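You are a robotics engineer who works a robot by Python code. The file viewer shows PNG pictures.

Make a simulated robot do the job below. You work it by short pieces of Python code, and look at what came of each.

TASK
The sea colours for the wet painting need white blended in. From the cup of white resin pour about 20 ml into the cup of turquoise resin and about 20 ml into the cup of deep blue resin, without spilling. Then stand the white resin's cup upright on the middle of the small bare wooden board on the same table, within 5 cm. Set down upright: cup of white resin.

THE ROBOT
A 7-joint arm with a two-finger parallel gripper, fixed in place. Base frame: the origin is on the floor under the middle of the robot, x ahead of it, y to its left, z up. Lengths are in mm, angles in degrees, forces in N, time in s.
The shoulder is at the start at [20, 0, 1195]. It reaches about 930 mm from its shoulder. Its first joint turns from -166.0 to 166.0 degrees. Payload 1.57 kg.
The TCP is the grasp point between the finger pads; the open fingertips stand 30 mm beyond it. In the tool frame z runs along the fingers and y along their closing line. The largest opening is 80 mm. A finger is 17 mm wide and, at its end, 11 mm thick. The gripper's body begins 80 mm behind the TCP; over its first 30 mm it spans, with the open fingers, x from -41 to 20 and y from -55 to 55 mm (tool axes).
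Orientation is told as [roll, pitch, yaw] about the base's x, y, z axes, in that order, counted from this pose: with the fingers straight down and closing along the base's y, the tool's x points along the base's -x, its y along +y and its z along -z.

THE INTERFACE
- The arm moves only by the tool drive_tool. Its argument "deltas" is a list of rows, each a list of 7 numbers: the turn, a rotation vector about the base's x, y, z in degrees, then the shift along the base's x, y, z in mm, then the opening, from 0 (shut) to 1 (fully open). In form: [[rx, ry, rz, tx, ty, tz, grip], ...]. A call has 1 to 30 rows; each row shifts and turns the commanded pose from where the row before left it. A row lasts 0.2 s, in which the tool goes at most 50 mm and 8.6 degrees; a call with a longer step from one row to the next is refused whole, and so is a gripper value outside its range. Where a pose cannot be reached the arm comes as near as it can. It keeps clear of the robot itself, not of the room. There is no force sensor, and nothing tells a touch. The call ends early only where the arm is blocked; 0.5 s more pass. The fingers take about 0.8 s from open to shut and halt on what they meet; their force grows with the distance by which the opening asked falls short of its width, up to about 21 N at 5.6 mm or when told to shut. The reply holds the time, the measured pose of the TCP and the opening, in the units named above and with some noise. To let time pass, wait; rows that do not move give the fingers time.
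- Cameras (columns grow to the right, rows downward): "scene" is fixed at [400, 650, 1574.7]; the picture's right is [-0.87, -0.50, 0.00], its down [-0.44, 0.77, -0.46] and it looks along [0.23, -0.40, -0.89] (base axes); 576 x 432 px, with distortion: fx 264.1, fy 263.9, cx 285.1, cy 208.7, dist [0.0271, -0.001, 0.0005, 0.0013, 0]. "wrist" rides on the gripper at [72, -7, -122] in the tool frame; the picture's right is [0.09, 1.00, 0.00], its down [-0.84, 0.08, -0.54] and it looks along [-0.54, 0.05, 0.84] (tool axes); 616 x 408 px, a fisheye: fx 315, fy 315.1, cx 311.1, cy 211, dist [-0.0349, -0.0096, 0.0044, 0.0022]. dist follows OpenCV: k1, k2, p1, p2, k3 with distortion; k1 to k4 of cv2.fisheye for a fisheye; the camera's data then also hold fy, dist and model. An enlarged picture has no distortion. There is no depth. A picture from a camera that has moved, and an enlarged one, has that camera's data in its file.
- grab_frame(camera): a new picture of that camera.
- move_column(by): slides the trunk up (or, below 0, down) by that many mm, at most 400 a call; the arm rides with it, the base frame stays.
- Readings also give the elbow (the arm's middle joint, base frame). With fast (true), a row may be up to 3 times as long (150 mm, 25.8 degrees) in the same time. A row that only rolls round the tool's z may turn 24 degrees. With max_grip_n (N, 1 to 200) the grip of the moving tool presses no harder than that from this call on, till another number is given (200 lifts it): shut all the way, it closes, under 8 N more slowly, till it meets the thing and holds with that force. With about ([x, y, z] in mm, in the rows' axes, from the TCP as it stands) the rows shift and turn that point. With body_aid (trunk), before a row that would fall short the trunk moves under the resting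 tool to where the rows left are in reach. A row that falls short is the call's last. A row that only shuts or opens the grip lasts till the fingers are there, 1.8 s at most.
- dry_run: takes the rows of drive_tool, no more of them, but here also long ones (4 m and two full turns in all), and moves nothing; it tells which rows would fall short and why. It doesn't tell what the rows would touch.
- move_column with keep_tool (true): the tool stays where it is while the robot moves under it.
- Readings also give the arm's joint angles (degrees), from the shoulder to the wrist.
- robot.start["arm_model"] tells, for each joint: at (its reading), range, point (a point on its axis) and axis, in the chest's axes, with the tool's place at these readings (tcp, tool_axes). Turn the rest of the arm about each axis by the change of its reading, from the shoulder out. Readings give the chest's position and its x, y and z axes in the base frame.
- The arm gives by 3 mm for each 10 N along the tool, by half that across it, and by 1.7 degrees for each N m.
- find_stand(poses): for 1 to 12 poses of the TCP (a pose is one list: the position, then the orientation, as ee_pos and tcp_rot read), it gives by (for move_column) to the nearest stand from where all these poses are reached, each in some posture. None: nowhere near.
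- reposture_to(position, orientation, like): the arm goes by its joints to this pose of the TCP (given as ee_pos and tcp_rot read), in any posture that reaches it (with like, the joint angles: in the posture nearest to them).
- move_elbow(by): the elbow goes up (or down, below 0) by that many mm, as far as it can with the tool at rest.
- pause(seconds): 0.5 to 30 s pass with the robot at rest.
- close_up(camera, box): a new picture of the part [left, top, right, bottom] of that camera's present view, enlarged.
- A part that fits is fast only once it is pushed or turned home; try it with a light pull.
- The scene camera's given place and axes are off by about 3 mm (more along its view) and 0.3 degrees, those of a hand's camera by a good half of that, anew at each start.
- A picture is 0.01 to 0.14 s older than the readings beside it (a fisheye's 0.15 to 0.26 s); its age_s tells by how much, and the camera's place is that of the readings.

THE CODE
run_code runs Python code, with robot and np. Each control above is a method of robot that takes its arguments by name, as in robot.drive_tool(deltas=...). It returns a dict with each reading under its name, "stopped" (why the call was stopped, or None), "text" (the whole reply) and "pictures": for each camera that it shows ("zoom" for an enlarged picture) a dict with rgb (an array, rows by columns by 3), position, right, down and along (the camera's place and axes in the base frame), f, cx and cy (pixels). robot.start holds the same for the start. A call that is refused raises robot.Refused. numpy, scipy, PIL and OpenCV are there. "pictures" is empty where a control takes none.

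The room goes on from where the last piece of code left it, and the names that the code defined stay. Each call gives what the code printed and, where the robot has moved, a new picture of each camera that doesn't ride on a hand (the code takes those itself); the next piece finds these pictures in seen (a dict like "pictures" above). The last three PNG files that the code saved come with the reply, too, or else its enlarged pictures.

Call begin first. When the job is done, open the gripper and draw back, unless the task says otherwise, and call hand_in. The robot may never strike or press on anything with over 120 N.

Request:
begin()

```text
The code runs in /workdir/runs/start0.
clock: 0.0
ee_pos: [403.4, 145.7, 1128.5]
tcp_rot: [-0.1, 0.0, 0.1]
finger_gap: 79.9
joint angles: [-18.9, 14.2, 2.3, 113.8, -0.7, 52.0, 21.5]
elbow: [135.2, 42.8, 1535.1]
trunk travel left (down, up): [-375.0, 105.0]
chest position: [1.0, 0.0, 1194.7]
chest axes: [[1.0, 0.0, 0.0], [0.0, 1.0, 0.0], [0.0, 0.0, 1.0]]
at 0 s; pictures: scene
```

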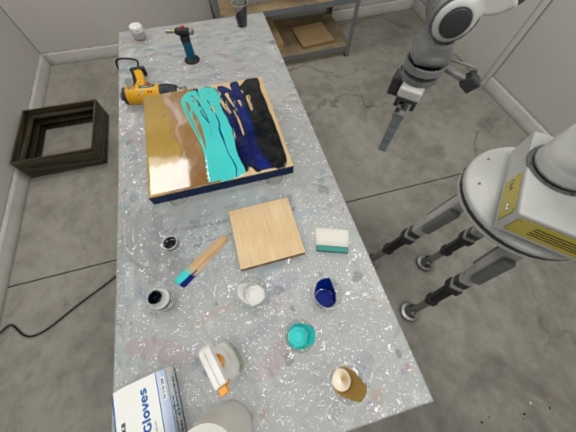

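```python
import json
print({k:(v if k!='pictures' else None) for k,v in robot.start.items()})
from PIL import Image
import cv2
p=robot.start['pictures']['scene']
print({k:v for k,v in p.items() if k!='rgb'})
z1=robot.close_up(camera='scene',box=[215,250,375,370])
print(z1['text']); print({k:v for k,v in z1['pictures']['zoom'].items() if k!='rgb'}, z1['pictures']['zoom']['rgb'].shape)
w=robot.grab_frame(camera='wrist')
print({k:v for k,v in w['pictures']['wrist'].items() if k!='rgb'})
Image.fromarray(z1['pictures']['zoom']['rgb']).save('z1.png')
Image.fromarray(w['pictures']['wrist']['rgb']).save('w.png')
z2=robot.close_up(camera='scene',box=[100,170,440,432])
Image.fromarray(z2['pictures']['zoom']['rgb']).save('z2.png')
```

```text
{'stopped': None, 'text': 'clock: 0.0\nee_pos: [403.4, 145.7, 1128.5]\ntcp_rot: [-0.1, 0.0, 0.1]\nfinger_gap: 79.9\njoint angles: [-18.9, 14.2, 2.3, 113.8, -0.7, 52.0, 21.5]\nelbow: [135.2, 42.8, 1535.1]\ntrunk travel left (down, up): [-375.0, 105.0]\nchest position: [1.0, 0.0, 1194.7]\nchest axes: [[1.0, 0.0, 0.0], [0.0, 1.0, 0.0], [0.0, 0.0, 1.0]]', 'clock': 0.0, 'ee_pos': [403.4, 145.7, 1128.5], 'tcp_rot': [-0.1, 0.0, 0.1], 'finger_gap': 79.9, 'joint angles': [-18.9, 14.2, 2.3, 113.8, -0.7, 52.0, 21.5], 'elbow': [135.2, 42.8, 1535.1], 'trunk travel left (down, up)': [-375.0, 105.0], 'chest position': [1.0, 0.0, 1194.7], 'chest axes': [[1.0, 0.0, 0.0], [0.0, 1.0, 0.0], [0.0, 0.0, 1.0]], 'pictures': None, 'arm_model': {'at': [-18.87, 14.21, 2.29, 113.79, -0.72, 52.01, 21.54], 'range': [[-164.0, 164.0], [-84.0, 118.0], [-147.0, 147.0], [2.0, 147.0], [-164.0, 164.0], [-115.0, 115.0], [-172.0, 172.0]], 'point': [[20.0, 0.0, -140.0], [20.0, 0.0, 0.0], [45.1, 8.6, 104.7], [134.5, 40.6, 340.6], [234.0, 79.4, 300.6], [403.5, 146.3, 158.3], [403.5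, 146.3, 88.3]], 'axis': [[0.0, 0.0, -1.0], [-0.3235, 0.9462, 0.0], [0.2322, 0.0794, 0.9694], [-0.3599, 0.9329, 0.0098], [0.7331, 0.2893, -0.6155], [-0.3671, 0.9302, -0.0001], [0.0001, -0.0001, -1.0]], 'slides': [False, False, False, False, False, False, False], 'tcp': [403.5, 146.3, -66.7], 'tool_axes': [[-1.0, 0.0001, -0.0001], [0.0001, 1.0, -0.0001], [0.0001, -0.0001, -1.0]]}}
{'position': array([ 400. ,  650. , 1574.7]), 'right': array([-0.868 , -0.4965,  0.    ]), 'down': array([-0.4406,  0.7704, -0.4608]), 'along': array([ 0.2288, -0.4   , -0.8875]), 'f': 264.1, 'cx': 285.1, 'cy': 208.7, 'fy': 263.9, 'dist': array([ 0.0271, -0.001 ,  0.0005,  0.0013,  0.    ]), 'model': 'radial', 'age_s': 0.062}
3.61 times; it has an f, cx and cy of its own
{'position': array([ 400. ,  650. , 1574.7]), 'right': array([-0.868 , -0.4965,  0.    ]), 'down': array([-0.4406,  0.7704, -0.4608]), 'along': array([ 0.2288, -0.4   , -0.8875]), 'f': 954.0, 'cx': 252.8, 'cy': -145.2, 'age_s': 0.062} (435, 576, 3)
{'position': array([ 331.4,  140.7, 1249.5]), 'right': array([-9.210e-02,  9.958e-01,  5.000e-04]), 'down': array([0.8371, 0.0772, 0.5416]), 'along': array([ 0.5392,  0.0504, -0.8407]), 'f': 315.0, 'cx': 311.1, 'cy': 211.0, 'fy': 315.1, 'dist': array([-0.0349, -0.0096,  0.0044,  0.0022]), 'model': 'fisheye', 'age_s': 0.222}
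at 0 s; pictures: z1.png, w.png, z2.png
```

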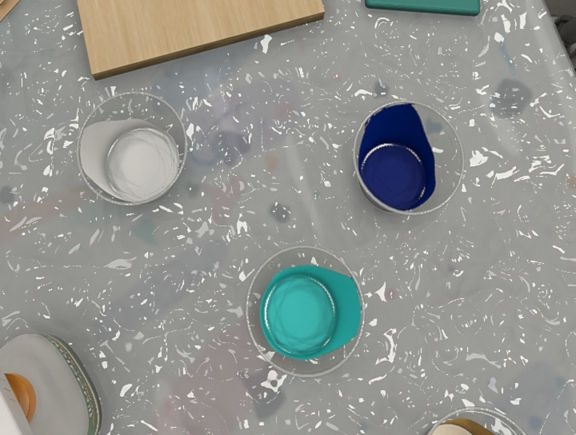

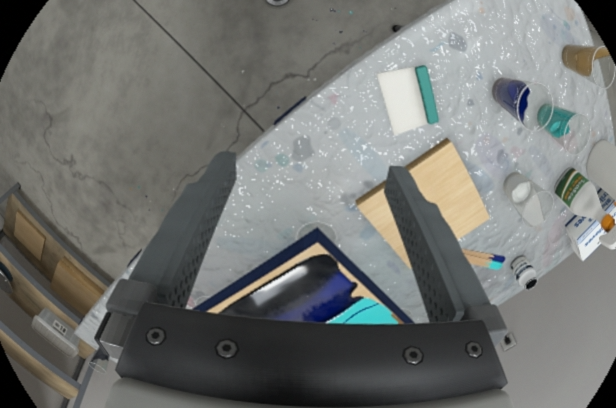

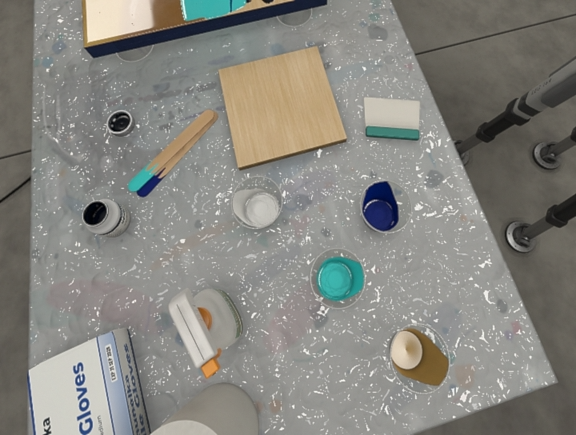

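```python
from scipy.spatial.transform import Rotation as Rot
def ray(p,u,v):
    fy=p.get('fy',p['f'])
    K=np.array([[p['f'],0,p['cx']],[0,fy,p['cy']],[0,0,1.]])
    pt=np.array([[[u,v]]],float)
    m=p.get('model')
    if m=='fisheye': x,y=cv2.fisheye.undistortPoints(pt,K,np.array(p['dist'],float))[0,0]
    elif m=='radial': x,y=cv2.undistortPoints(pt,K,np.array(p['dist'],float))[0,0]
    else: x,y=(u-p['cx'])/p['f'],(v-p['cy'])/fy
    d=x*np.array(p['right'])+y*np.array(p['down'])+np.array(p['along'])
    return np.array(p['position'],float),d/np.linalg.norm(d)
def proj(p,P):
    P=np.atleast_2d(np.array(P,float))-p['position']
    c=np.stack([P@p['right'],P@p['down'],P@p['along']],1)
    fy=p.get('fy',p['f'])
    K=np.array([[p['f'],0,p['cx']],[0,fy,p['cy']],[0,0,1.]])
    m=p.get('model')
    if m=='fisheye': return cv2.fisheye.projectPoints(c[:,None,:],np.zeros(3),np.zeros(3),K,np.array(p['dist'],float))[0][:,0]
    if m=='radial': return cv2.projectPoints(c[:,None,:],np.zeros(3),np.zeros(3),K,np.array(p['dist'],float))[0][:,0]
    return np.stack([c[:,0]/c[:,2]*p['f']+p['cx'],c[:,1]/c[:,2]*fy+p['cy']],1)
def onz(p,u,v,z):
    o,d=ray(p,u,v); return o+d*(z-o[2])/d[2]
def tri(*obs):
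    A=np.zeros((3,3));b=np.zeros(3);rs=[]
    for p,u,v in obs:
        o,d=ray(p,u,v);M=np.eye(3)-np.outer(d,d);A+=M;b+=M@o;rs.append((o,M))
    X=np.linalg.solve(A,b)
    return X,[round(float(np.linalg.norm(M@(X-o))),1) for o,M in rs]
def save(p,n): Image.fromarray(p['rgb']).save(n)
def zoom(cam,box,n=None):
    p=robot.close_up(camera=cam,box=[int(b) for b in box])['pictures']['zoom']
    if n: save(p,n)
    return p
np.set_printoptions(precision=1,suppress=True)
S0=robot.start['pictures']['scene']; Z1=z1['pictures']['zoom']; Z2=z2['pictures']['zoom']; W0=w['pictures']['wrist']
WZ1=zoom('wrist',[470,40,616,240],'a.png')
WZ2=zoom('wrist',[340,50,520,290],'b.png')
Z3=zoom('scene',[215,185,365,290],'c.png')
```

```text
at 0 s; pictures: a.png, b.png, c.png
```

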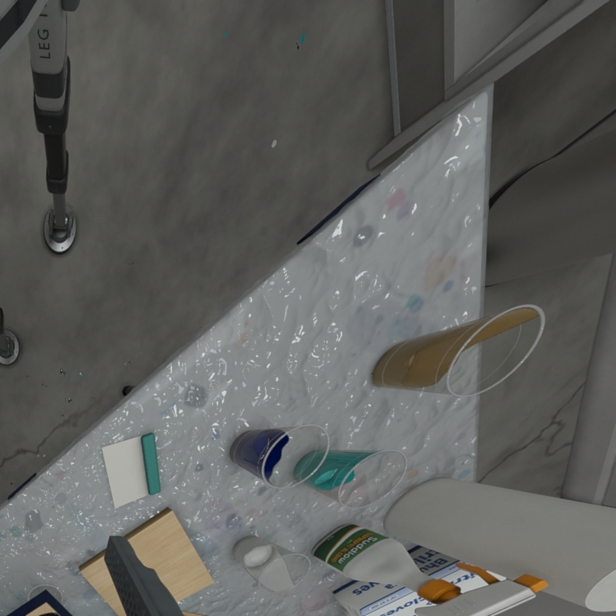

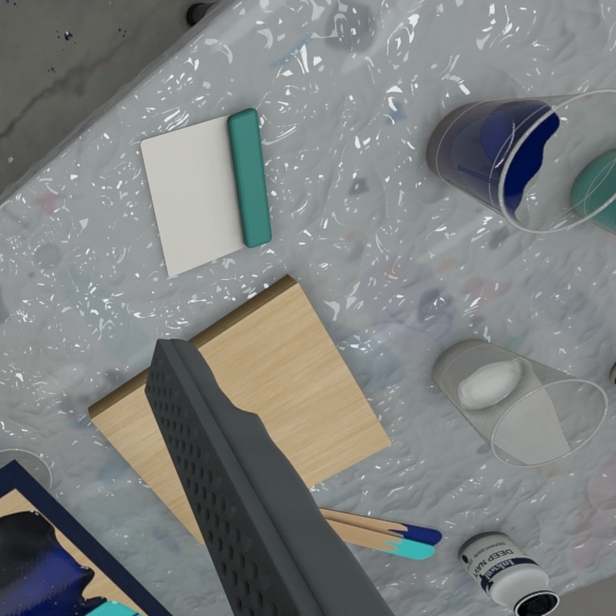

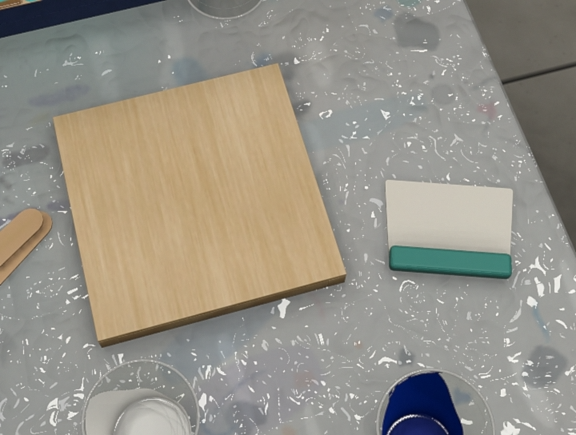

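```python
print('board', tri((Z3,346,275),(WZ2,298,283)), tri((Z3,278,64),(WZ2,90,416)), tri((Z3,99,341),(WZ2,391,444)))
print('scraper', tri((Z3,387,181),(WZ2,168,277)), tri((Z3,513,189),(WZ2,141,141)))
print('white rim', tri((Z1,132,149),(WZ2,549,423)))
print('blue rim', tri((Z1,408,158),(WZ1,296,456)))
print('turq rim', tri((Z1,305,312),(WZ1,373,478)))
print('gold rim', tri((Z2,420,360),(WZ1,496,351)))
```

```text
board (array([474.2, 393.8, 777.8]), [0.8, 0.8]) (array([619.1, 248.5, 773.5]), [2.7, 2.7]) (array([618.6, 538.2, 777.7]), [0.3, 0.3])
scraper (array([485. , 294.3, 757.9]), [0.6, 0.6]) (array([385.7, 248.5, 761.3]), [1.5, 1.5])
white rim (array([539.7, 581.2, 859.8]), [1.2, 1.2])
blue rim (array([361.8, 487.3, 860.8]), [2.0, 2.0])
turq rim (array([378.9, 612.8, 859.9]), [1.9, 1.9])
gold rim (array([237. , 644.5, 860.9]), [0.9, 0.9])
at 0 s; pictures: none, as the robot has not moved
```

```python
for nm,pts in dict(white=[(78,150),(187,148),(132,92),(133,205)],blue=[(353,157),(463,159),(405,101),(410,215)],turq=[(247,312),(364,311),(305,246),(305,377)]).items():
    P=np.array([onz(Z1,u,v,860) for u,v in pts]); print(nm,P.mean(0),np.linalg.norm(P[0]-P[1]),np.linalg.norm(P[2]-P[3]))
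for uv in [(346,275),(278,64),(53,116),(99,341)]: print(onz(Z3,*uv,777))
ZW=zoom('scene',[226,270,276,316],'a.png')
ZB=zoom('scene',[304,270,354,316],'b.png')
ZT=zoom('scene',[275,313,325,359],'c.png')
```

```text
white [540.9 580.1 860. ] 79.23871991756153 80.13029568130541
blue [364.2 486.5 860. ] 79.60645000185099 79.97850086719924
turq [381.  611.8 860. ] 79.11683891337181 80.01711099256588
[475.1 393.3 777. ]
[620.7 248.7 777. ]
[766.5 392.8 777. ]
[619.1 538.  777. ]
at 0 s; pictures: a.png, b.png, c.png
```

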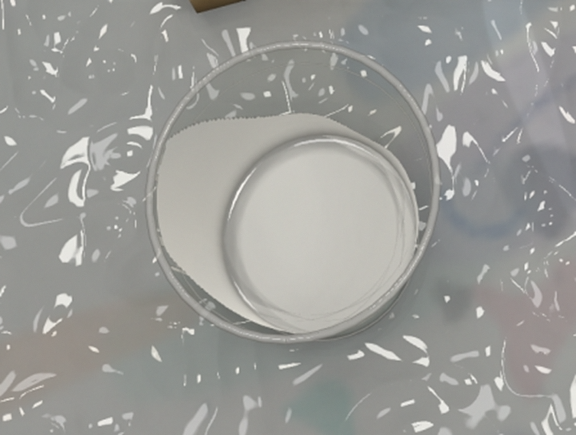

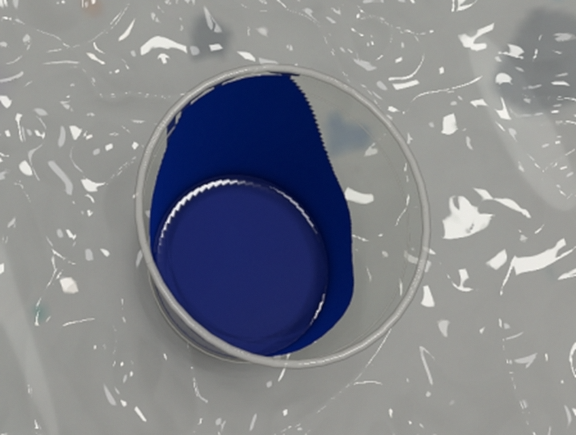

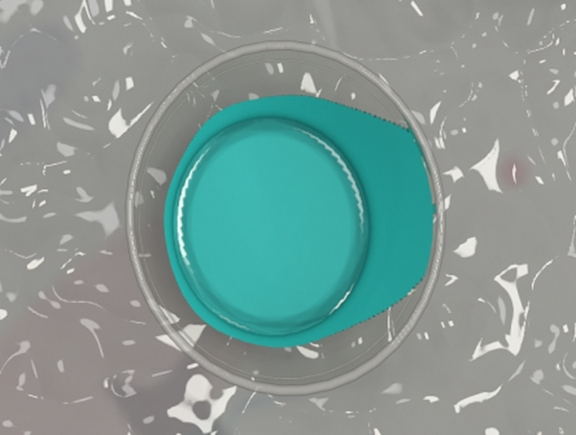

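```python
print('painting corner',tri((S0,293,166),(W0,318,228)))
for uv in [(293,166),(149,197),(143,96),(262,77)]: print(onz(S0,*uv,850))
print('spray nozzle',tri((Z2,210,368),(WZ1,533,584)))
print('spray base?',onz(Z2,215,318,760), 'ink',onz(Z2,108,218,760),'towel',onz(Z2,215,420,760))
for uv in [(433,401),(264,13),(119,33),(112,400)]: print('table',onz(S0,*uv,760))
R0=np.diag([-1.,1,-1])
def rpy2R(rpy): return Rot.from_euler('xyz',rpy,degrees=True).as_matrix()@R0
def R2rpy(R): return Rot.from_matrix(R@R0.T).as_euler('xyz',degrees=True)
def side(bear,pitch):
    b,a=np.radians([bear,pitch])
    z=np.array([np.cos(b)*np.cos(a),np.sin(b)*np.cos(a),-np.sin(a)])
    x=np.array([np.cos(b)*np.sin(a),np.sin(b)*np.sin(a),np.cos(a)])
    return np.stack([x,np.cross(z,x),z],1)
print(rpy2R([-0.1,0,0.1]), side(0,90), side(180,90))
for bear in (50,70,90):
  for pitch in (10,25):
    R=side(bear,pitch)
    print(bear,pitch,R2rpy(R),robot.find_stand(poses=[[541,580,815,*R2rpy(R)]])['text'])
```

```text
painting corner (array([634.8, 174.8, 845.5]), [11.8, 11.8])
[644.4 169.2 850. ]
[979.5 500.  850. ]
[1318.4  167.6  850. ]
[ 975.4 -162.7  850. ]
spray nozzle (array([464.7, 769.4, 974.7]), [0.5, 0.5])
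spray base? [520.8 754.  760. ] ink [772.2 722.5 760. ] towel [445.1 859.8 760. ]
table [ 25.4 567.6 760. ]
table [1318.6 -718.8  760. ]
table [1864.  -179.2  760. ]
table [718.1 961.6 760. ]
[[-1. -0.  0.]
 [-0.  1. -0.]
 [-0. -0. -1.]] [[ 1.  0.  0.]
 [ 0. -1.  0.]
 [ 0.  0. -1.]] [[-1.  0. -0.]
 [ 0.  1.  0.]
 [ 0.  0. -1.]]
50 10 [   0.   80. -130.] by: -300.0
50 25 [   0.   65. -130.] by: -300.0
70 10 [  -0.   80. -110.] by: -300.0
70 25 [   0.   65. -110.] by: -200.0
90 10 [  0.  80. -90.] by: -300.0
90 25 [  0.  65. -90.] by: -200.0
at 0 s; pictures: scene
```

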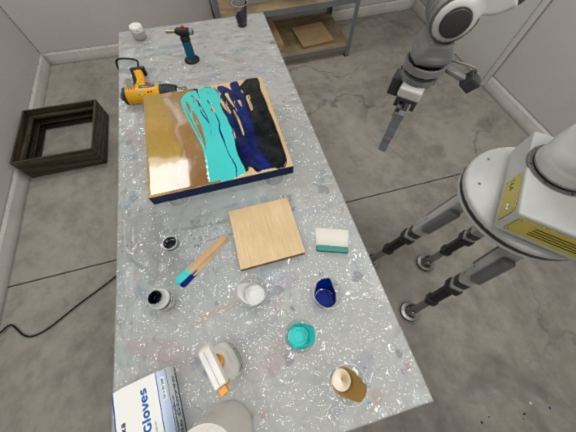

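```python
from scipy.optimize import least_squares
AM=robot.start['arm_model']
q0=np.array(AM['at']);PT=np.array(AM['point']);AX=np.array(AM['axis']);AX/=np.linalg.norm(AX,axis=1)[:,None]
RG=np.array(AM['range']);TCP0=np.array(AM['tcp']);TA=np.array(AM['tool_axes']).T
def fk(q,cz=1194.7,full=False):
    R=np.eye(3);t=np.zeros(3);pts=[]
    for i in range(7):
        pts.append(R@PT[i]+t)
        Ri=Rot.from_rotvec(AX[i]*np.radians(q[i]-q0[i])).as_matrix()
        t=t+R@(PT[i]-Ri@PT[i]);R=R@Ri
    c=np.array([1,0,cz])
    if full: return R@TCP0+t+c,R@TA,np.array(pts)+c
    return R@TCP0+t+c,R@TA
def ik(P,R,qi,cz,reg=0.02):
    qi=np.clip(qi,RG[:,0]+1e-3,RG[:,1]-1e-3)
    def f(q):
        p,r=fk(q,cz)
        return np.r_[p-P,Rot.from_matrix(r@R.T).as_rotvec()*300,(q-qi)*reg]
    s=least_squares(f,qi,bounds=(RG[:,0],RG[:,1]),max_nfev=60)
    return s.x,np.linalg.norm(s.fun[:6])
rng=np.random.default_rng(0)
import time
t0=time.time()
for bear in (30,50,70,90):
  for cz in (1000,900):
    R=side(bear,15); sols=[]
    for k in range(8):
        qi=np.array([-45,60,0,60,0,0,0])+rng.uniform(-1,1,7)*[20,20,60,20,160,60,170]
        q,e=ik(np.array([541,580,810]),R,qi,cz)
        if e<1: sols.append(q)
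    print(bear,cz,len(sols))
    for q in sols[:4]: print('   ',q,fk(q,cz,True)[2][3])
print(time.time()-t0)
```

```text
30 1000 8
    [-92.9 102.  -84.4  76.8 164.   16.4 113.4] [ 36.9 352.7 922. ]
    [ -22.4   84.4   60.    76.8 -164.    60.6  -66.6] [ 342.6  164.4 1018.1]
    [ -76.2   72.3  -36.    76.8   39.3  -28.2 -172. ] [ 124.1  336.5 1083.3]
    [-59.8  66.   -7.9  76.8  38.5 -39.4 163.4] [ 197.6  293.7 1115.5]
30 900 7
    [ -88.6   72.5  -61.4   80.9   10.   -14.8 -128. ] [ 59.6 347.5 992.5]
    [-92.2  81.1 -73.7  80.9 164.   15.4  90.2] [ 39.9 358.2 946.1]
    [-28.4  63.5  44.8  80.9  34.1 -53.  121.3] [ 302.5  179.6 1038.8]
    [-40.4  56.4  23.2  80.9  39.8 -45.  135.3] [ 253.8  216.2 1072.8]
50 1000 6
    [-20.7  74.3  43.8  80.9  -0.9 -38.7 136.9] [ 343.1  146.9 1073.9]
    [ -73.8   74.   -43.3   80.9   -4.6  -42.2 -134.6] [ 141.9  332.3 1075.4]
    [-35.6  65.8  18.4  80.9  -2.9 -39.3 164.4] [ 292.5  207.5 1118.2]
    [ -51.2   64.2   -5.9   80.9   -4.2  -40.3 -172. ] [ 235.9  262.1 1126.1]
50 900 8
    [-39.   52.9  12.8  84.9  -0.8 -31.8 170. ] [ 255.   199.2 1090.6]
    [-76.2  63.  -47.2  84.9 164.   37.6  52.6] [ 124.2  315.8 1042.7]
    [  -9.5   76.7   69.    84.9 -164.    37.7  -78.1] [364.1  89.8 970.9]
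    [  -9.5   76.6   68.9   84.9 -164.    37.6  -78. ] [363.9  89.9 971.3]
70 1000 8
    [-30.2  67.8  16.5  74.8 131.4  36.4  16.4] [ 314.8  182.4 1105.6]
    [-4.4 94.6 74.7 74.8 -5.  -9.6 97.2] [375.6  60.1 962.1]
    [-58.4  71.3 -31.1  74.8 146.8  55.3  46. ] [ 219.7  289.1 1087.9]
    [ -8.3  85.   60.5  74.8 139.4  14.3 -32.5] [ 373.    81.5 1014.4]
70 900 7
    [ -7.4  72.7  60.8  79.  151.8  10.6 -35.1] [363.   74.3 991.2]
    [ -62.2   61.3  -37.4   79.   -40.4  -53.5 -124.4] [ 192.5  281.3 1049.1]
    [-64.4  62.9 -41.6  79.  141.3  55.2  58.1] [ 184.7  289.9 1041.2]
    [-38.9  54.9   2.1  79.  128.9  37.6  34.1] [ 264.9  198.1 1079.1]
90 1000 8
    [ -61.1  114.  -111.7   57.1 -164.    81.6   96. ] [210.2 277.  864.9]
    [-9.3 90.6 65.3 57.1 22.6 25.3 72.7] [371.1  88.9 982. ]
    [  -8.7   92.1   68.4   57.1 -164.   -24.7 -103.3] [371.4  85.6 974.2]
    [ -57.5   85.6  -54.1   57.1  -35.5  -76.4 -114.4] [ 237.8  289.3 1007.8]
90 900 7
    [-18.2  67.4  34.7  62.2  68.3  36.5  60.2] [ 340.9  126.  1012.1]
    [ -7.4 106.2 113.3  62.2 -70.7  37.6 134.3] [363.6  76.  812.6]
    [-61.2  77.8 -61.6  62.2 142.3  79.7  73.8] [218.6 296.7 960.4]
    [ -4.7  92.2  88.1  62.2 149.  -25.8 -63.7] [376.7  63.5 884.8]
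12.538140058517456
at 0 s; pictures: none, as the robot has not moved
```

```python
ST=robot.start; GRIP=1.0
def upd(r,pr=True):
    global ST
    ST=r
    if pr: print('t',r['clock'],'pos',r['ee_pos'],'rot',r['tcp_rot'],'gap',r['finger_gap'],'q',r['joint angles'],'elb',r['elbow'],'cz',r['chest position'][2],'STOP' if r['stopped'] else '',r['stopped'] or '')
    return r
def cur(): return np.array(ST['ee_pos'],float),rpy2R(ST['tcp_rot'])
def mkrows(P0,Ra,P1,Rb,g,vs=25,ws=5,smooth=True):
    rv=Rot.from_matrix(Rb@Ra.T).as_rotvec(degrees=True);d=np.array(P1)-P0
    n=max(1,int(np.ceil(max(np.linalg.norm(d)/vs,np.linalg.norm(rv)/ws)*(1.5 if smooth else 1))))
    s=np.linspace(0,1,n+1)
    if smooth: s=3*s**2-2*s**3
    return [[*(rv*k),*(d*k),g] for k in np.diff(s)]
def run(rows,pr=True,**kw):
    rows=[[float(x) for x in r] for r in rows]
    for i in range(0,len(rows),30):
        r=robot.drive_tool(deltas=rows[i:i+30],**kw); upd(r,False)
        if r['stopped']: print(r['text']); break
    return upd(r,pr)
def goto(P,R=None,vs=25,ws=5,pr=True,**kw):
    P0,Ra=cur()
    return run(mkrows(P0,Ra,np.array(P,float),Ra if R is None else R,GRIP,vs,ws),pr,**kw)
def dry(*poses):
    P0,Ra=cur();rows=[]
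    for P,R in poses:
        rows.append([float(x) for x in [*Rot.from_matrix(R@Ra.T).as_rotvec(degrees=True),*(np.array(P)-P0),GRIP]]);P0,Ra=np.array(P,float),R
    print(robot.dry_run(deltas=rows)['text'])
def wrist(n=None):
    p=robot.grab_frame(camera='wrist')['pictures']['wrist']
    if n: save(p,n)
    return p
upd(robot.move_column(by=-220,keep_tool=True))
dry(([440,300,1080],side(80,88)),([470,400,1000],side(75,55)),([490,450,900],side(70,20)),([541,580,812],side(70,20)))
```

```text
t 3.8 pos [402.8, 146.9, 1128.9] rot [-0.1, -0.1, 0.1] gap 79.9 q [-18.6, 5.6, 2.6, 86.2, -0.3, 88.1, 21.1] elb [85.5, 26.7, 1333.2] cz 975.5  
every row is in reach
at 4 s; pictures: scene
```

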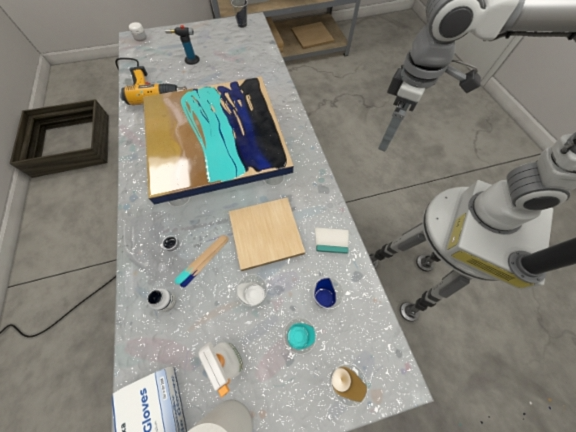

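```python
goto([440,300,1080],side(80,88),vs=35,ws=7)
goto([460,400,1000],side(75,55),vs=35,ws=6)
robot.pause(seconds=0.5)
W1=wrist('w.png')
```

```text
t 8.4 pos [441.0, 298.9, 1080.2] rot [0.2, 2.0, -100.0] gap 79.9 q [-36.9, 22.4, -3.0, 72.0, 2.5, 84.2, 133.9] elb [157.1, 102.1, 1295.3] cz 975.6  
t 10.7 pos [460.9, 400.9, 998.7] rot [-0.1, 35.1, -105.3] gap 79.9 q [-29.8, 22.5, 5.8, 92.8, 30.6, 41.1, 120.8] elb [163.7, 86.5, 1297.4] cz 975.6
at 11 s; pictures: scene, w.png
```

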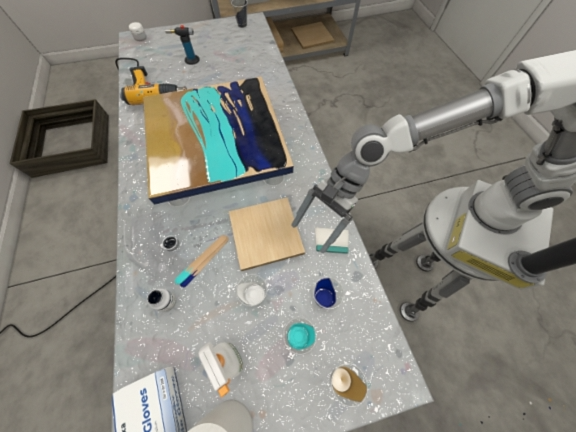

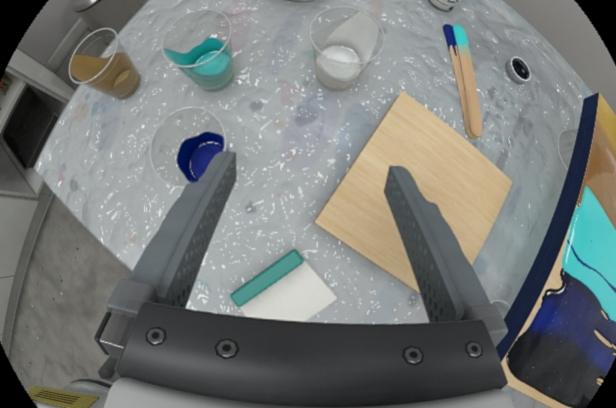

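```python
A1w=zoom('wrist',[295,0,400,100],'a.png')
A1t=zoom('wrist',[145,0,255,100])
A1b=zoom('wrist',[135,95,245,200])
goto([490,450,900],side(70,20),vs=25,ws=4)
robot.pause(seconds=0.5)
W2=wrist('w.png')
```

```text
t 14.5 pos [489.7, 450.8, 901.0] rot [0.7, 70.0, -109.2] gap 79.9 q [-6.1, 43.3, 34.2, 107.4, 127.3, 30.2, 11.1] elb [286.0, 47.9, 1216.2] cz 974.5
at 15 s; pictures: scene, a.png, w.png
```

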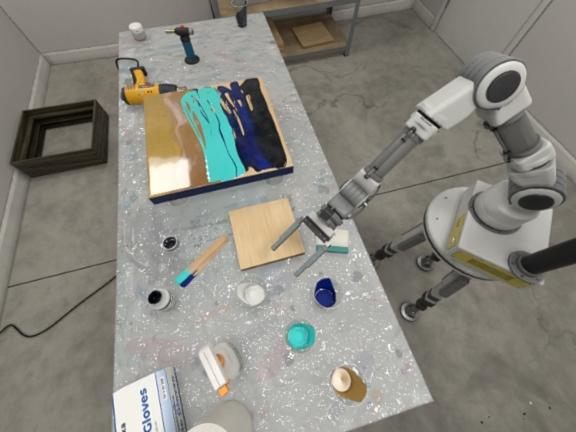

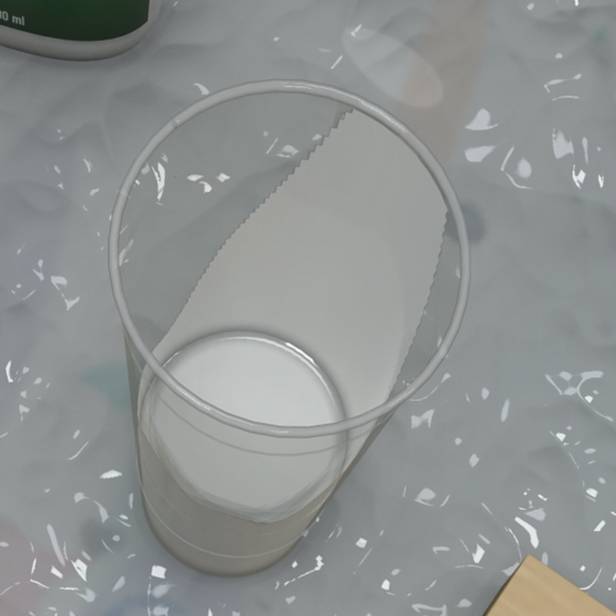

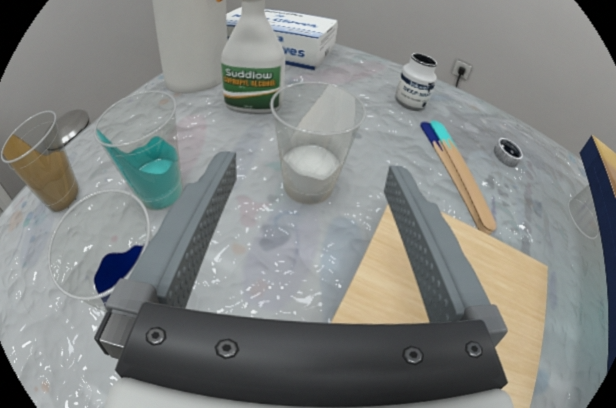

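```python
A2w=zoom('wrist',[250,75,385,210],'a.png')
A2t=zoom('wrist',[80,80,215,215],'c.png')
goto([503,475,835],side(70,10),vs=20,ws=3)
robot.pause(seconds=0.5)
W3=wrist('w.png')
```

```text
t 16.7 pos [500.2, 474.7, 835.8] rot [-0.5, 80.2, -110.4] gap 79.9 q [-10.4, 58.0, 30.2, 101.6, 132.3, 45.7, -0.6] elb [332.2, 74.7, 1138.4] cz 974.5
at 17 s; pictures: scene, a.png, c.png, w.png
```

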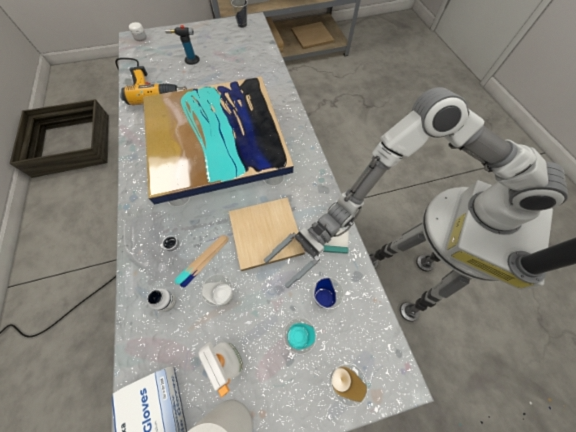

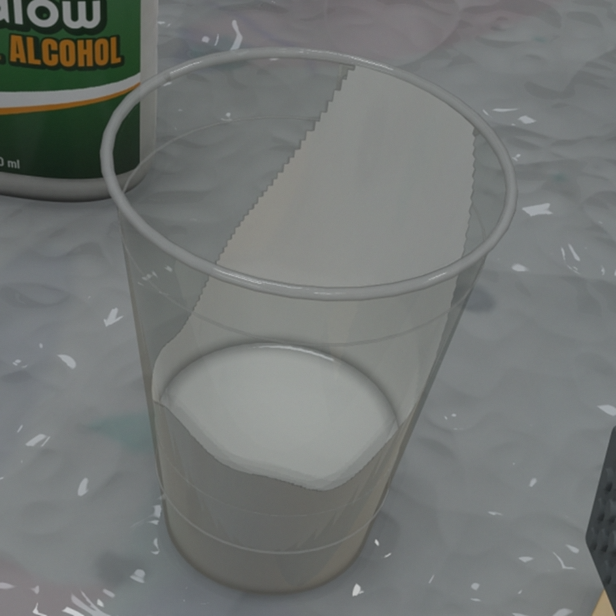

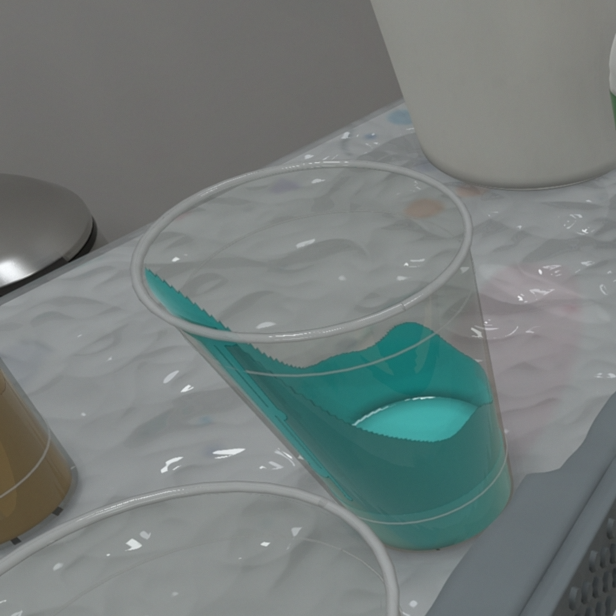

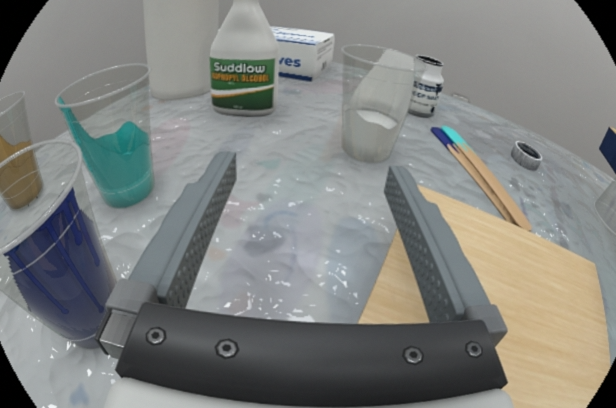

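```python
Za=zoom('scene',[180,250,290,333])
upd(robot.pause(seconds=2))
Zb=zoom('scene',[180,250,290,333],'a.png')
print(np.abs(Za['rgb'].astype(int)-Zb['rgb']).mean())
W3=wrist()
A3w=zoom('wrist',[315,35,445,165],'b.png')
ZW2=zoom('scene',[193,270,243,316],'c.png')
```

```text
t 19.3 pos [500.1, 474.6, 835.8] rot [-0.7, 80.1, -110.6] gap 79.9 q [-10.4, 57.9, 30.2, 101.7, 132.3, 45.6, -0.5] elb [332.2, 74.3, 1138.8] cz 974.5  
0.812752767134951
at 19 s; pictures: scene, a.png, b.png, c.png
```

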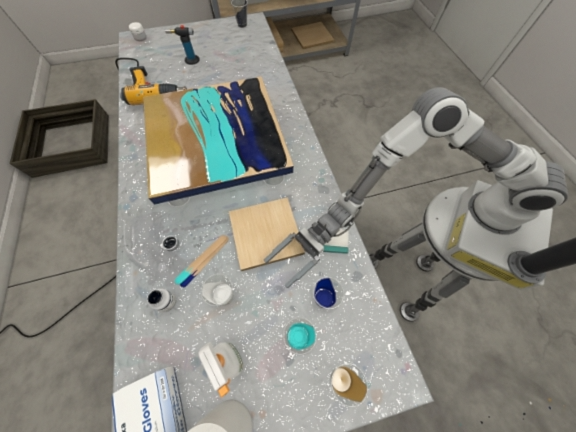

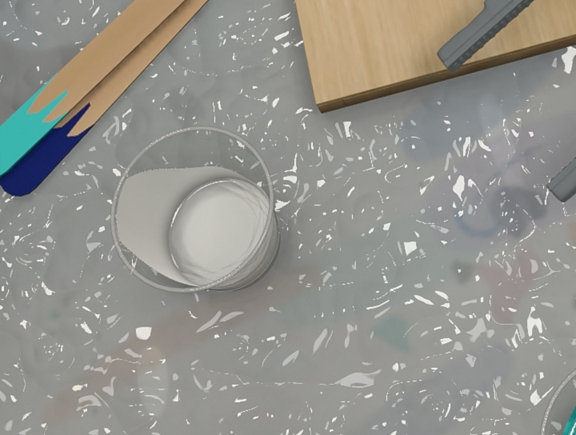

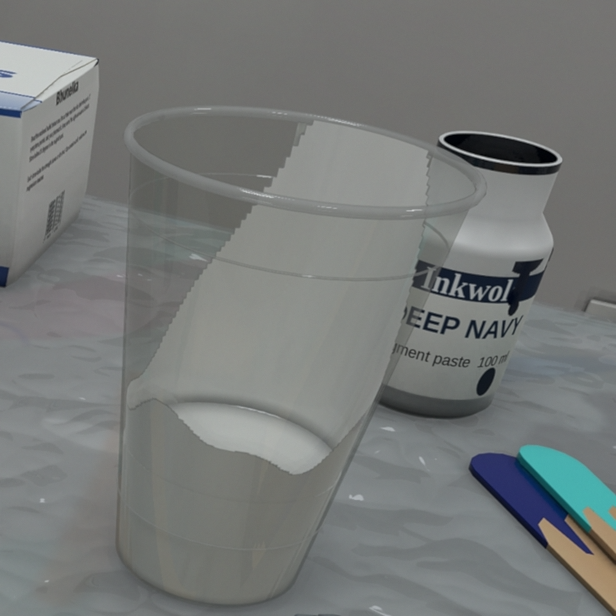

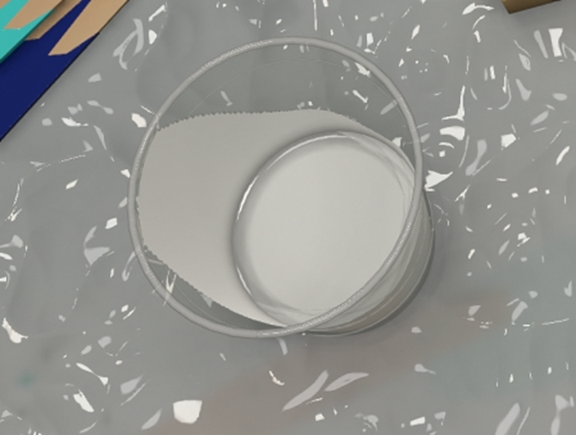

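```python
TH=np.linspace(0,2*np.pi,721)
def circ(c,r,R=np.eye(3)): return np.array(c)+ (np.stack([r*np.cos(TH),r*np.sin(TH),0*TH],1))@R.T
def cres(p,pts,c,r,R=np.eye(3)):
    uv=proj(p,circ(c,r,R));pts=np.array(pts,float)
    d=np.linalg.norm(uv[None]-pts[:,None],axis=2);i=d.argmin(1)
    t=uv[(i+1)%720]-uv[(i-1)%720];t/=np.linalg.norm(t,axis=1)[:,None]
    e=pts-uv[i]
    return (e[:,0]*t[:,1]-e[:,1]*t[:,0])*np.linalg.norm(np.array(c)-p['position'])/p['f']
def fitc(obs,x0,fix={}):
    fr=[i for i in range(4) if i not in fix]
    def full(y):
        x=np.zeros(4);x[fr]=y
        for k,v in fix.items():x[k]=v
        return x
    s=least_squares(lambda y:np.concatenate([cres(p,pts,full(y)[:3],full(y)[3]) for p,pts in obs]),np.array(x0,float)[fr],diff_step=1e-4)
    return full(s.x),round(float(np.sqrt(np.mean(s.fun**2))),2)
def overlay(p,curves,n,scale=1):
    im=p['rgb'].copy()
    if scale!=1: im=cv2.resize(im,None,fx=scale,fy=scale,interpolation=cv2.INTER_CUBIC)
    for C,col in curves:
        for u,v in proj(p,C)[::6]:
            if abs(u)<5000 and abs(v)<5000: cv2.circle(im,(int(round((u+.5)*scale-.5)),int(round((v+.5)*scale-.5))),1,col,-1)
    Image.fromarray(im).save(n)
rimA1=[(113,250),(290,85),(464,260),(295,431),(178,121),(160,372),(420,378),(420,145)]
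rimA2=[(107,160),(280,51),(511,195),(330,293),(220,272),(440,277),(160,80),(430,85)]
rimZW=[(150,195),(435,188),(300,45),(290,339),(195,85),(395,85),(190,295),(390,295)]
print('old',fitc([(A1w,rimA1),(A2w,rimA2),(ZW,rimZW)],[541,580,860,39]))
print('old wrist only',fitc([(A1w,rimA1),(A2w,rimA2)],[541,580,860,39]))
rimA3=[(129,135),(230,110),(482,185),(390,213),(250,197),(360,125)]
rimZW2=[(132,200),(420,175),(290,41),(265,334),(180,85),(380,75),(175,300),(370,285)]
print('new',fitc([(A3w,rimA3),(ZW2,rimZW2)],[620,620,860,39]))
```

```text
old (array([541.5, 578.6, 858.8,  39.8]), 1.22)
old wrist only (array([539.3, 573.9, 863.6,  39.2]), 0.28)
new (array([621.5, 623.4, 863.3,  39.6]), 1.04)
at 19 s; pictures: none, as the robot has not moved
```

```python
for nm,p,rim,base,liq,rings in [
 ('A3',A3w,rimA3,[(118,553),(135,577),(170,595),(220,604),(265,600),(290,585)],[(175,402),(200,400),(240,404),(280,414),(310,430),(330,447)],[[(135,223),(210,260),(300,275),(380,278),(440,265)],[(120,505),(165,535),(230,550),(300,542)]]),
 ('A2',A2w,rimA2,[(168,530),(190,567),(230,588),(270,594),(320,587),(355,560)],[(165,392),(200,360),(240,345),(280,343),(330,352),(370,380),(397,420)],[[(145,277),(200,318),(310,344),(400,333),(450,310)],[(166,497),(200,533),(270,552),(330,546),(365,528)]]),
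 ('A1',A1w,rimA1,[(146,520),(175,557),(230,576),(280,563),(305,535)],[(160,362),(190,340),(240,331),(290,343),(325,375),(345,420)],[[(160,398),(210,437),(285,454),(340,445)],[(145,505),(180,543),(235,558),(285,548)]])]:
    c,e=fitc([(p,rim)],[*( (621,623) if nm=='A3' else (541,578)),861,39.4],{3:39.4}); print(nm,'rim',c,e)
    fx={0:c[0],1:c[1]}
    for n2,pts,z0 in [('base',base,760),('liq',liq,790),('r1',rings[0],845),('r2',rings[1],775)]:
        cc,e=fitc([(p,pts)],[c[0],c[1],z0,30],fx); print('   ',n2,'below rim',round(c[2]-cc[2],1),'r',round(cc[3],1),e)
```

```text
A3 rim [619.3 617.4 864.7  39.4] 0.28
    base below rim 103.0 r 25.6 0.5
    liq below rim 69.4 r 27.0 0.12
    r1 below rim 13.9 r 37.4 0.63
    r2 below rim 83.3 r 30.5 0.71
A2 rim [540.2 575.3 862.5  39.4] 0.2
    base below rim 103.5 r 26.1 0.26
    liq below rim 70.6 r 28.6 0.28
    r1 below rim 13.6 r 37.3 0.26
    r2 below rim 83.6 r 29.3 0.27
A1 rim [539.6 574.8 862.3  39.4] 0.25
    base below rim 100.7 r 27.2 0.28
    liq below rim 73.2 r 30.2 0.44
    r1 below rim 13.0 r 37.6 0.1
    r2 below rim 83.3 r 30.2 0.32
at 19 s; pictures: none, as the robot has not moved
```

```python
CW=np.array([620.,619.])
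BE=63; RGr=side(BE,20); dvec=np.array([np.cos(np.radians(BE)),np.sin(np.radians(BE))])
pre=np.r_[CW-95*dvec,835]
dry((pre,RGr),(np.r_[CW,811],RGr),(np.r_[CW,930],RGr))
goto([520,485,860],side(67,15),vs=15,ws=3)
goto(pre,RGr,vs=15,ws=3)
upd(robot.pause(seconds=0.6))
W4=wrist('w.png')
A4w=zoom('wrist',[225,30,405,210],'a.png')
ZW3=zoom('scene',[193,270,243,316],'c.png')
```

```text
every row is in reach
t 20.5 pos [521.1, 483.4, 858.6] rot [0.5, 74.9, -112.6] gap 79.9 q [-12.3, 53.3, 30.1, 99.0, 136.2, 36.0, 2.4] elb [315.7, 81.0, 1166.8] cz 974.5  
t 22.5 pos [578.2, 536.5, 834.3] rot [0.0, 70.1, -116.9] gap 79.9 q [-18.9, 62.0, 29.4, 79.4, 135.3, 22.4, 7.1] elb [326.7, 123.6, 1115.4] cz 974.5  
t 23.1 pos [578.0, 536.4, 834.3] rot [0.0, 70.1, -117.0] gap 79.9 q [-19.0, 61.9, 29.4, 79.5, 135.5, 22.4, 7.0] elb [327.2, 124.6, 1116.7] cz 974.5
at 23 s; pictures: scene, w.png, a.png, c.png
```

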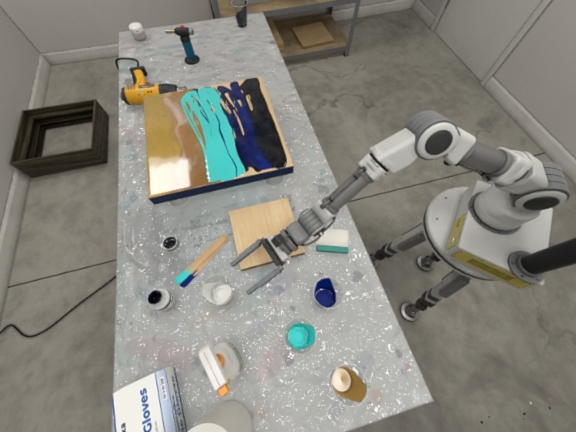

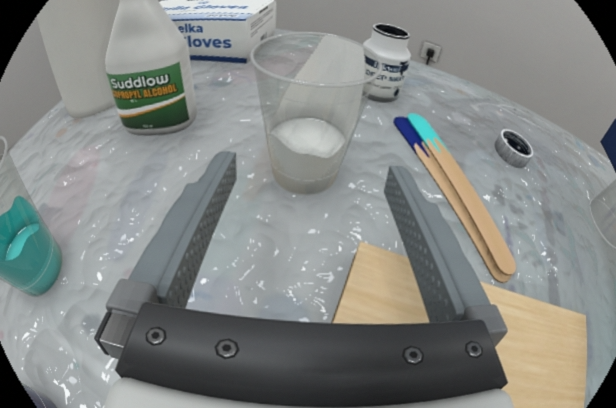

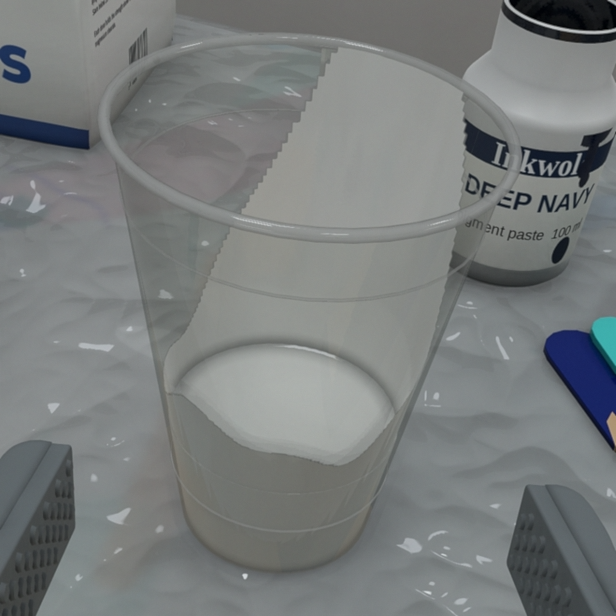

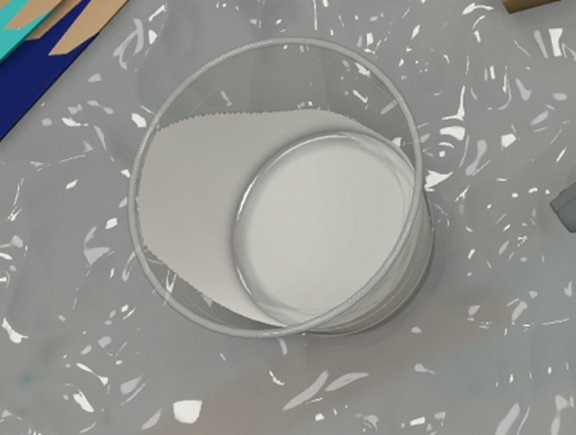

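```python
rimA4=[(104,122),(270,37),(518,163),(340,235),(240,221),(150,182),(440,224),(420,65),(170,52)]
c,e=fitc([(A4w,rimA4)],[620,619,862,39.4],{3:39.4});print(c,e)
fx={0:c[0],1:c[1]}
for n2,pts,z0 in [('base',[(187,522),(210,552),(250,569),(290,571),(330,561),(355,541)],760),('liq',[(180,383),(210,357),(250,345),(290,345),(335,357),(370,379),(393,405)],790),('r1',[(140,238),(200,277),(260,294),(330,299),(400,292),(460,268)],845),('r2',[(180,480),(220,515),(290,531),(340,523),(370,502)],775)]:
    cc,e=fitc([(A4w,pts)],[c[0],c[1],z0,30],fx); print('   ',n2,'below rim',round(c[2]-cc[2],1),'r',round(cc[3],1),e)
P,R=cur(); print('tool frame', (np.r_[c[:2],811]-P)@R)
# finger tips as seen vs. as expected
for s in (-1,1): print(proj(A4w,P+R@np.array([[8.5,40*s,30],[-8.5,40*s,30]]).T.T[0]),proj(A4w,P+R@np.array([-8.5,40*s,30])))
CW=c[:2].copy()
goto(np.r_[CW-50*dvec,818],RGr,vs=12,ws=3)
upd(robot.pause(seconds=0.5))
W5=wrist('w.png')
```

```text
[617.1 616.9 864.4  39.4] 0.09
    base below rim 102.5 r 25.9 0.45
    liq below rim 71.1 r 28.8 0.3
    r1 below rim 13.3 r 37.9 0.48
    r2 below rim 83.6 r 28.6 0.21
tool frame [ 8.5 -1.7 92. ]
[[ 76. 440.]] [[ 79.6 525.3]]
[[517.8 477.5]] [[498.  558.9]]
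t 24.6 pos [593.5, 571.1, 819.1] rot [0.0, 70.1, -116.9] gap 79.9 q [-21.4, 69.0, 32.6, 68.4, 131.5, 17.2, 8.2] elb [335.3, 142.2, 1078.1] cz 975.4  
t 25.1 pos [593.4, 571.0, 818.9] rot [-0.1, 70.1, -117.0] gap 79.9 q [-21.5, 69.0, 32.5, 68.4, 131.6, 17.2, 8.1] elb [333.4, 144.0, 1077.9] cz 975.4
at 25 s; pictures: scene, w.png
```

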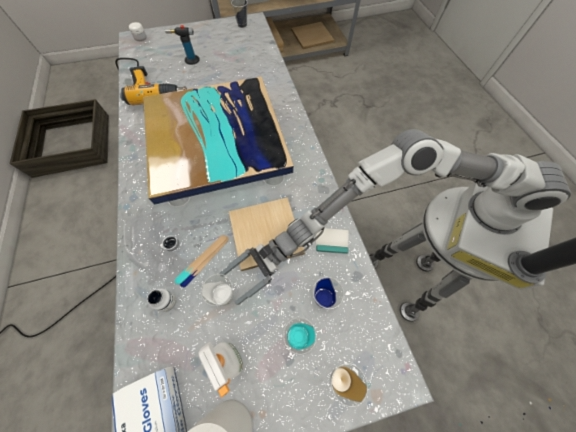

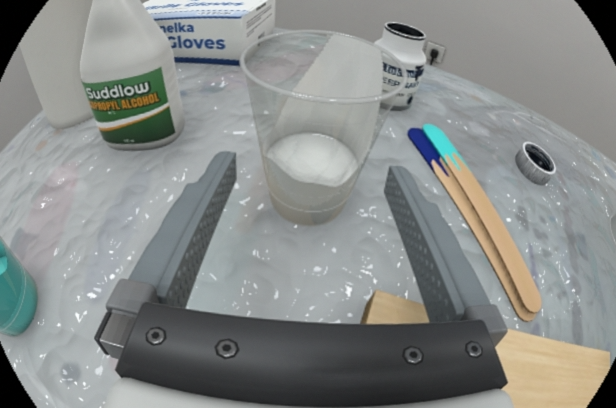

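```python
A5w=zoom('wrist',[220,20,430,230],'a.png')
# camera-frame corrections
def corr(p,d):
    q=dict(p);B=np.stack([p['right'],p['down'],p['along']],1)
    q['position']=p['position']+B@d[:3]
    B2=B@Rot.from_rotvec(d[3:],degrees=True).as_matrix()
    q['right'],q['down'],q['along']=B2.T
    return q
print(A5w['along'],W5['along'])
def ridge(p,c,r,R=np.eye(3),half=7,n=90):
    g=cv2.GaussianBlur(p['rgb'].astype(np.float32).mean(2),(0,0),1.2)
    uv=proj(p,circ(c,r,R));out=[]
    return uv
def ba(x):
    dw,ds=x[:6],x[6:12];r,z=x[12:14];o=x[14:16];n=x[16:18];res=[]
    for p,pts,c in [(A1w,rimA1,o),(A2w,rimA2,o),(A3w,rimA3,n),(A4w,rimA4,n)]: res.append(cres(corr(p,dw),pts,[*c,z],r)/0.5)
    for p,pts,c in [(ZW,rimZW,o),(ZW2,rimZW2,n)]: res.append(cres(corr(p,ds),pts,[*c,z],r)/0.6)
    res+= [dw/[1.5,1.5,2.5,.2,.2,.2],ds/[3,3,5,.3,.3,.3]]
    return np.concatenate(res)
s=least_squares(ba,np.r_[np.zeros(12)+0.01,39.4,862,540,577,619,619],x_scale=1,diff_step=None)
np.set_printoptions(precision=2)
print(s.x,np.sqrt(np.mean(s.fun**2)))
print(np.sqrt(np.diag(np.linalg.inv(s.jac.T@s.jac))))
```

```text
[ 0.3  0.5 -0.8] [ 0.3  0.5 -0.8]
[ -0.03  -0.56   1.66  -0.04  -0.26   0.09   1.53  -0.98   7.28   0.13
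   0.36  -0.03  38.76 864.46 537.51 572.6  616.09 615.74] 0.7003057729012109
[1.38 1.25 0.94 0.11 0.14 0.13 2.38 2.38 3.25 0.2  0.2  0.23 0.17 1.13
 1.46 0.87 1.42 0.9 ]
at 25 s; pictures: a.png
```

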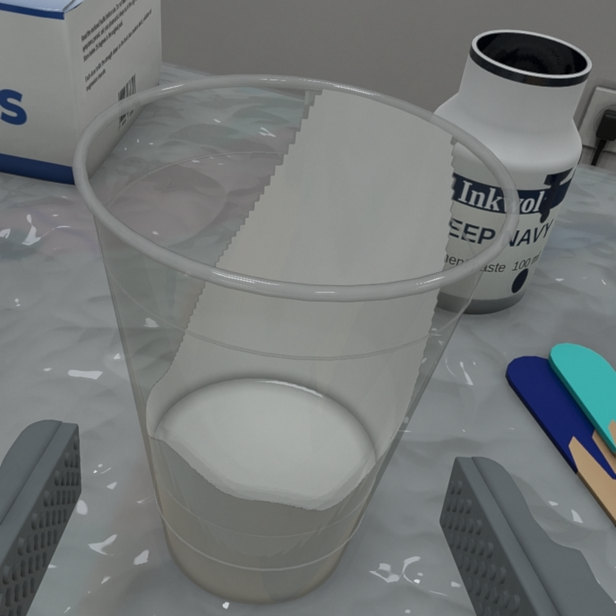

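```python
DW,DS=s.x[:6].copy(),s.x[6:12].copy()
rimA5=[(80,162),(260,80),(511,215),(320,292),(210,274),(130,228),(430,282),(430,121),(150,98)]
print(fitc([(corr(A5w,DW),rimA5)],[616,616,862,38.8],{3:38.8}))
CW=np.array([616.5,616.3])
goto(np.r_[CW,813],RGr,vs=8,ws=3)
upd(robot.pause(seconds=0.5))
W6=wrist('w.png')
Zs=zoom('scene',[180,240,290,323],'a.png')
```

```text
(array([617.69, 618.38, 862.85,  38.8 ]), 0.49)
t 27.6 pos [616.1, 617.6, 812.8] rot [-0.2, 70.0, -117.3] gap 79.9 q [-20.8, 82.9, 55.4, 49.7, 103.8, 0.5, 15.6] elb [346.7, 155.6, 992.9] cz 967.6  
t 28.1 pos [616.3, 617.3, 812.6] rot [-0.1, 70.0, -117.3] gap 79.9 q [-20.8, 82.9, 55.4, 49.7, 103.8, 0.5, 15.6] elb [346.7, 155.6, 992.9] cz 967.6
at 28 s; pictures: scene, w.png, a.png
```

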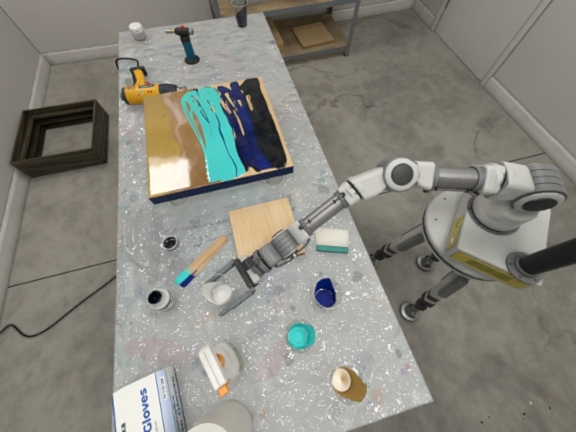

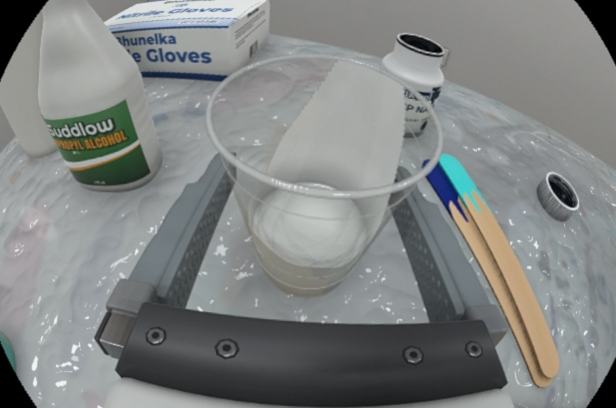

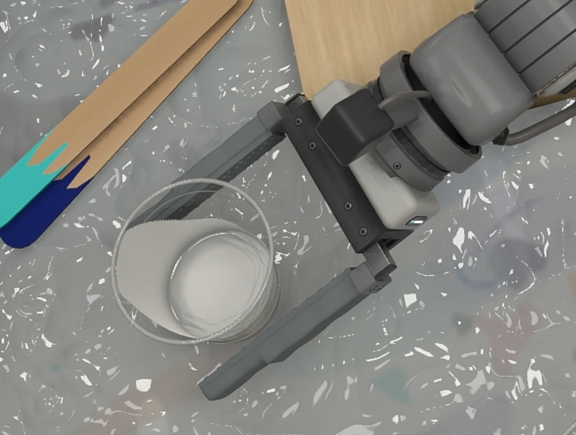

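```python
A6w=zoom('wrist',[190,45,455,310],'a.png')
run([[0,0,0,0,0,0,0.92]],max_grip_n=9)
GRIP=0.0
run([[0,0,0,0,0,0,0.0]]*4,max_grip_n=9)
upd(robot.pause(seconds=0.7))
A7w=zoom('wrist',[190,45,455,310],'b.png')
Zs=zoom('scene',[180,240,290,323],'c.png')
```

```text
t 28.7 pos [616.2, 617.3, 812.6] rot [-0.1, 70.0, -117.1] gap 75.2 q [-20.8, 82.9, 55.4, 49.7, 103.8, 0.5, 15.6] elb [346.7, 155.6, 992.9] cz 967.6  
t 30.3 pos [616.2, 617.4, 812.7] rot [-0.2, 70.1, -117.3] gap 63.3 q [-20.8, 82.9, 55.4, 49.7, 103.8, 0.5, 15.6] elb [346.7, 155.6, 992.9] cz 967.6  
t 31.0 pos [616.2, 617.3, 812.7] rot [-0.2, 70.1, -117.4] gap 63.1 q [-20.8, 82.9, 55.4, 49.7, 103.8, 0.5, 15.6] elb [346.7, 155.6, 992.9] cz 967.6
at 31 s; pictures: scene, a.png, b.png, c.png
```

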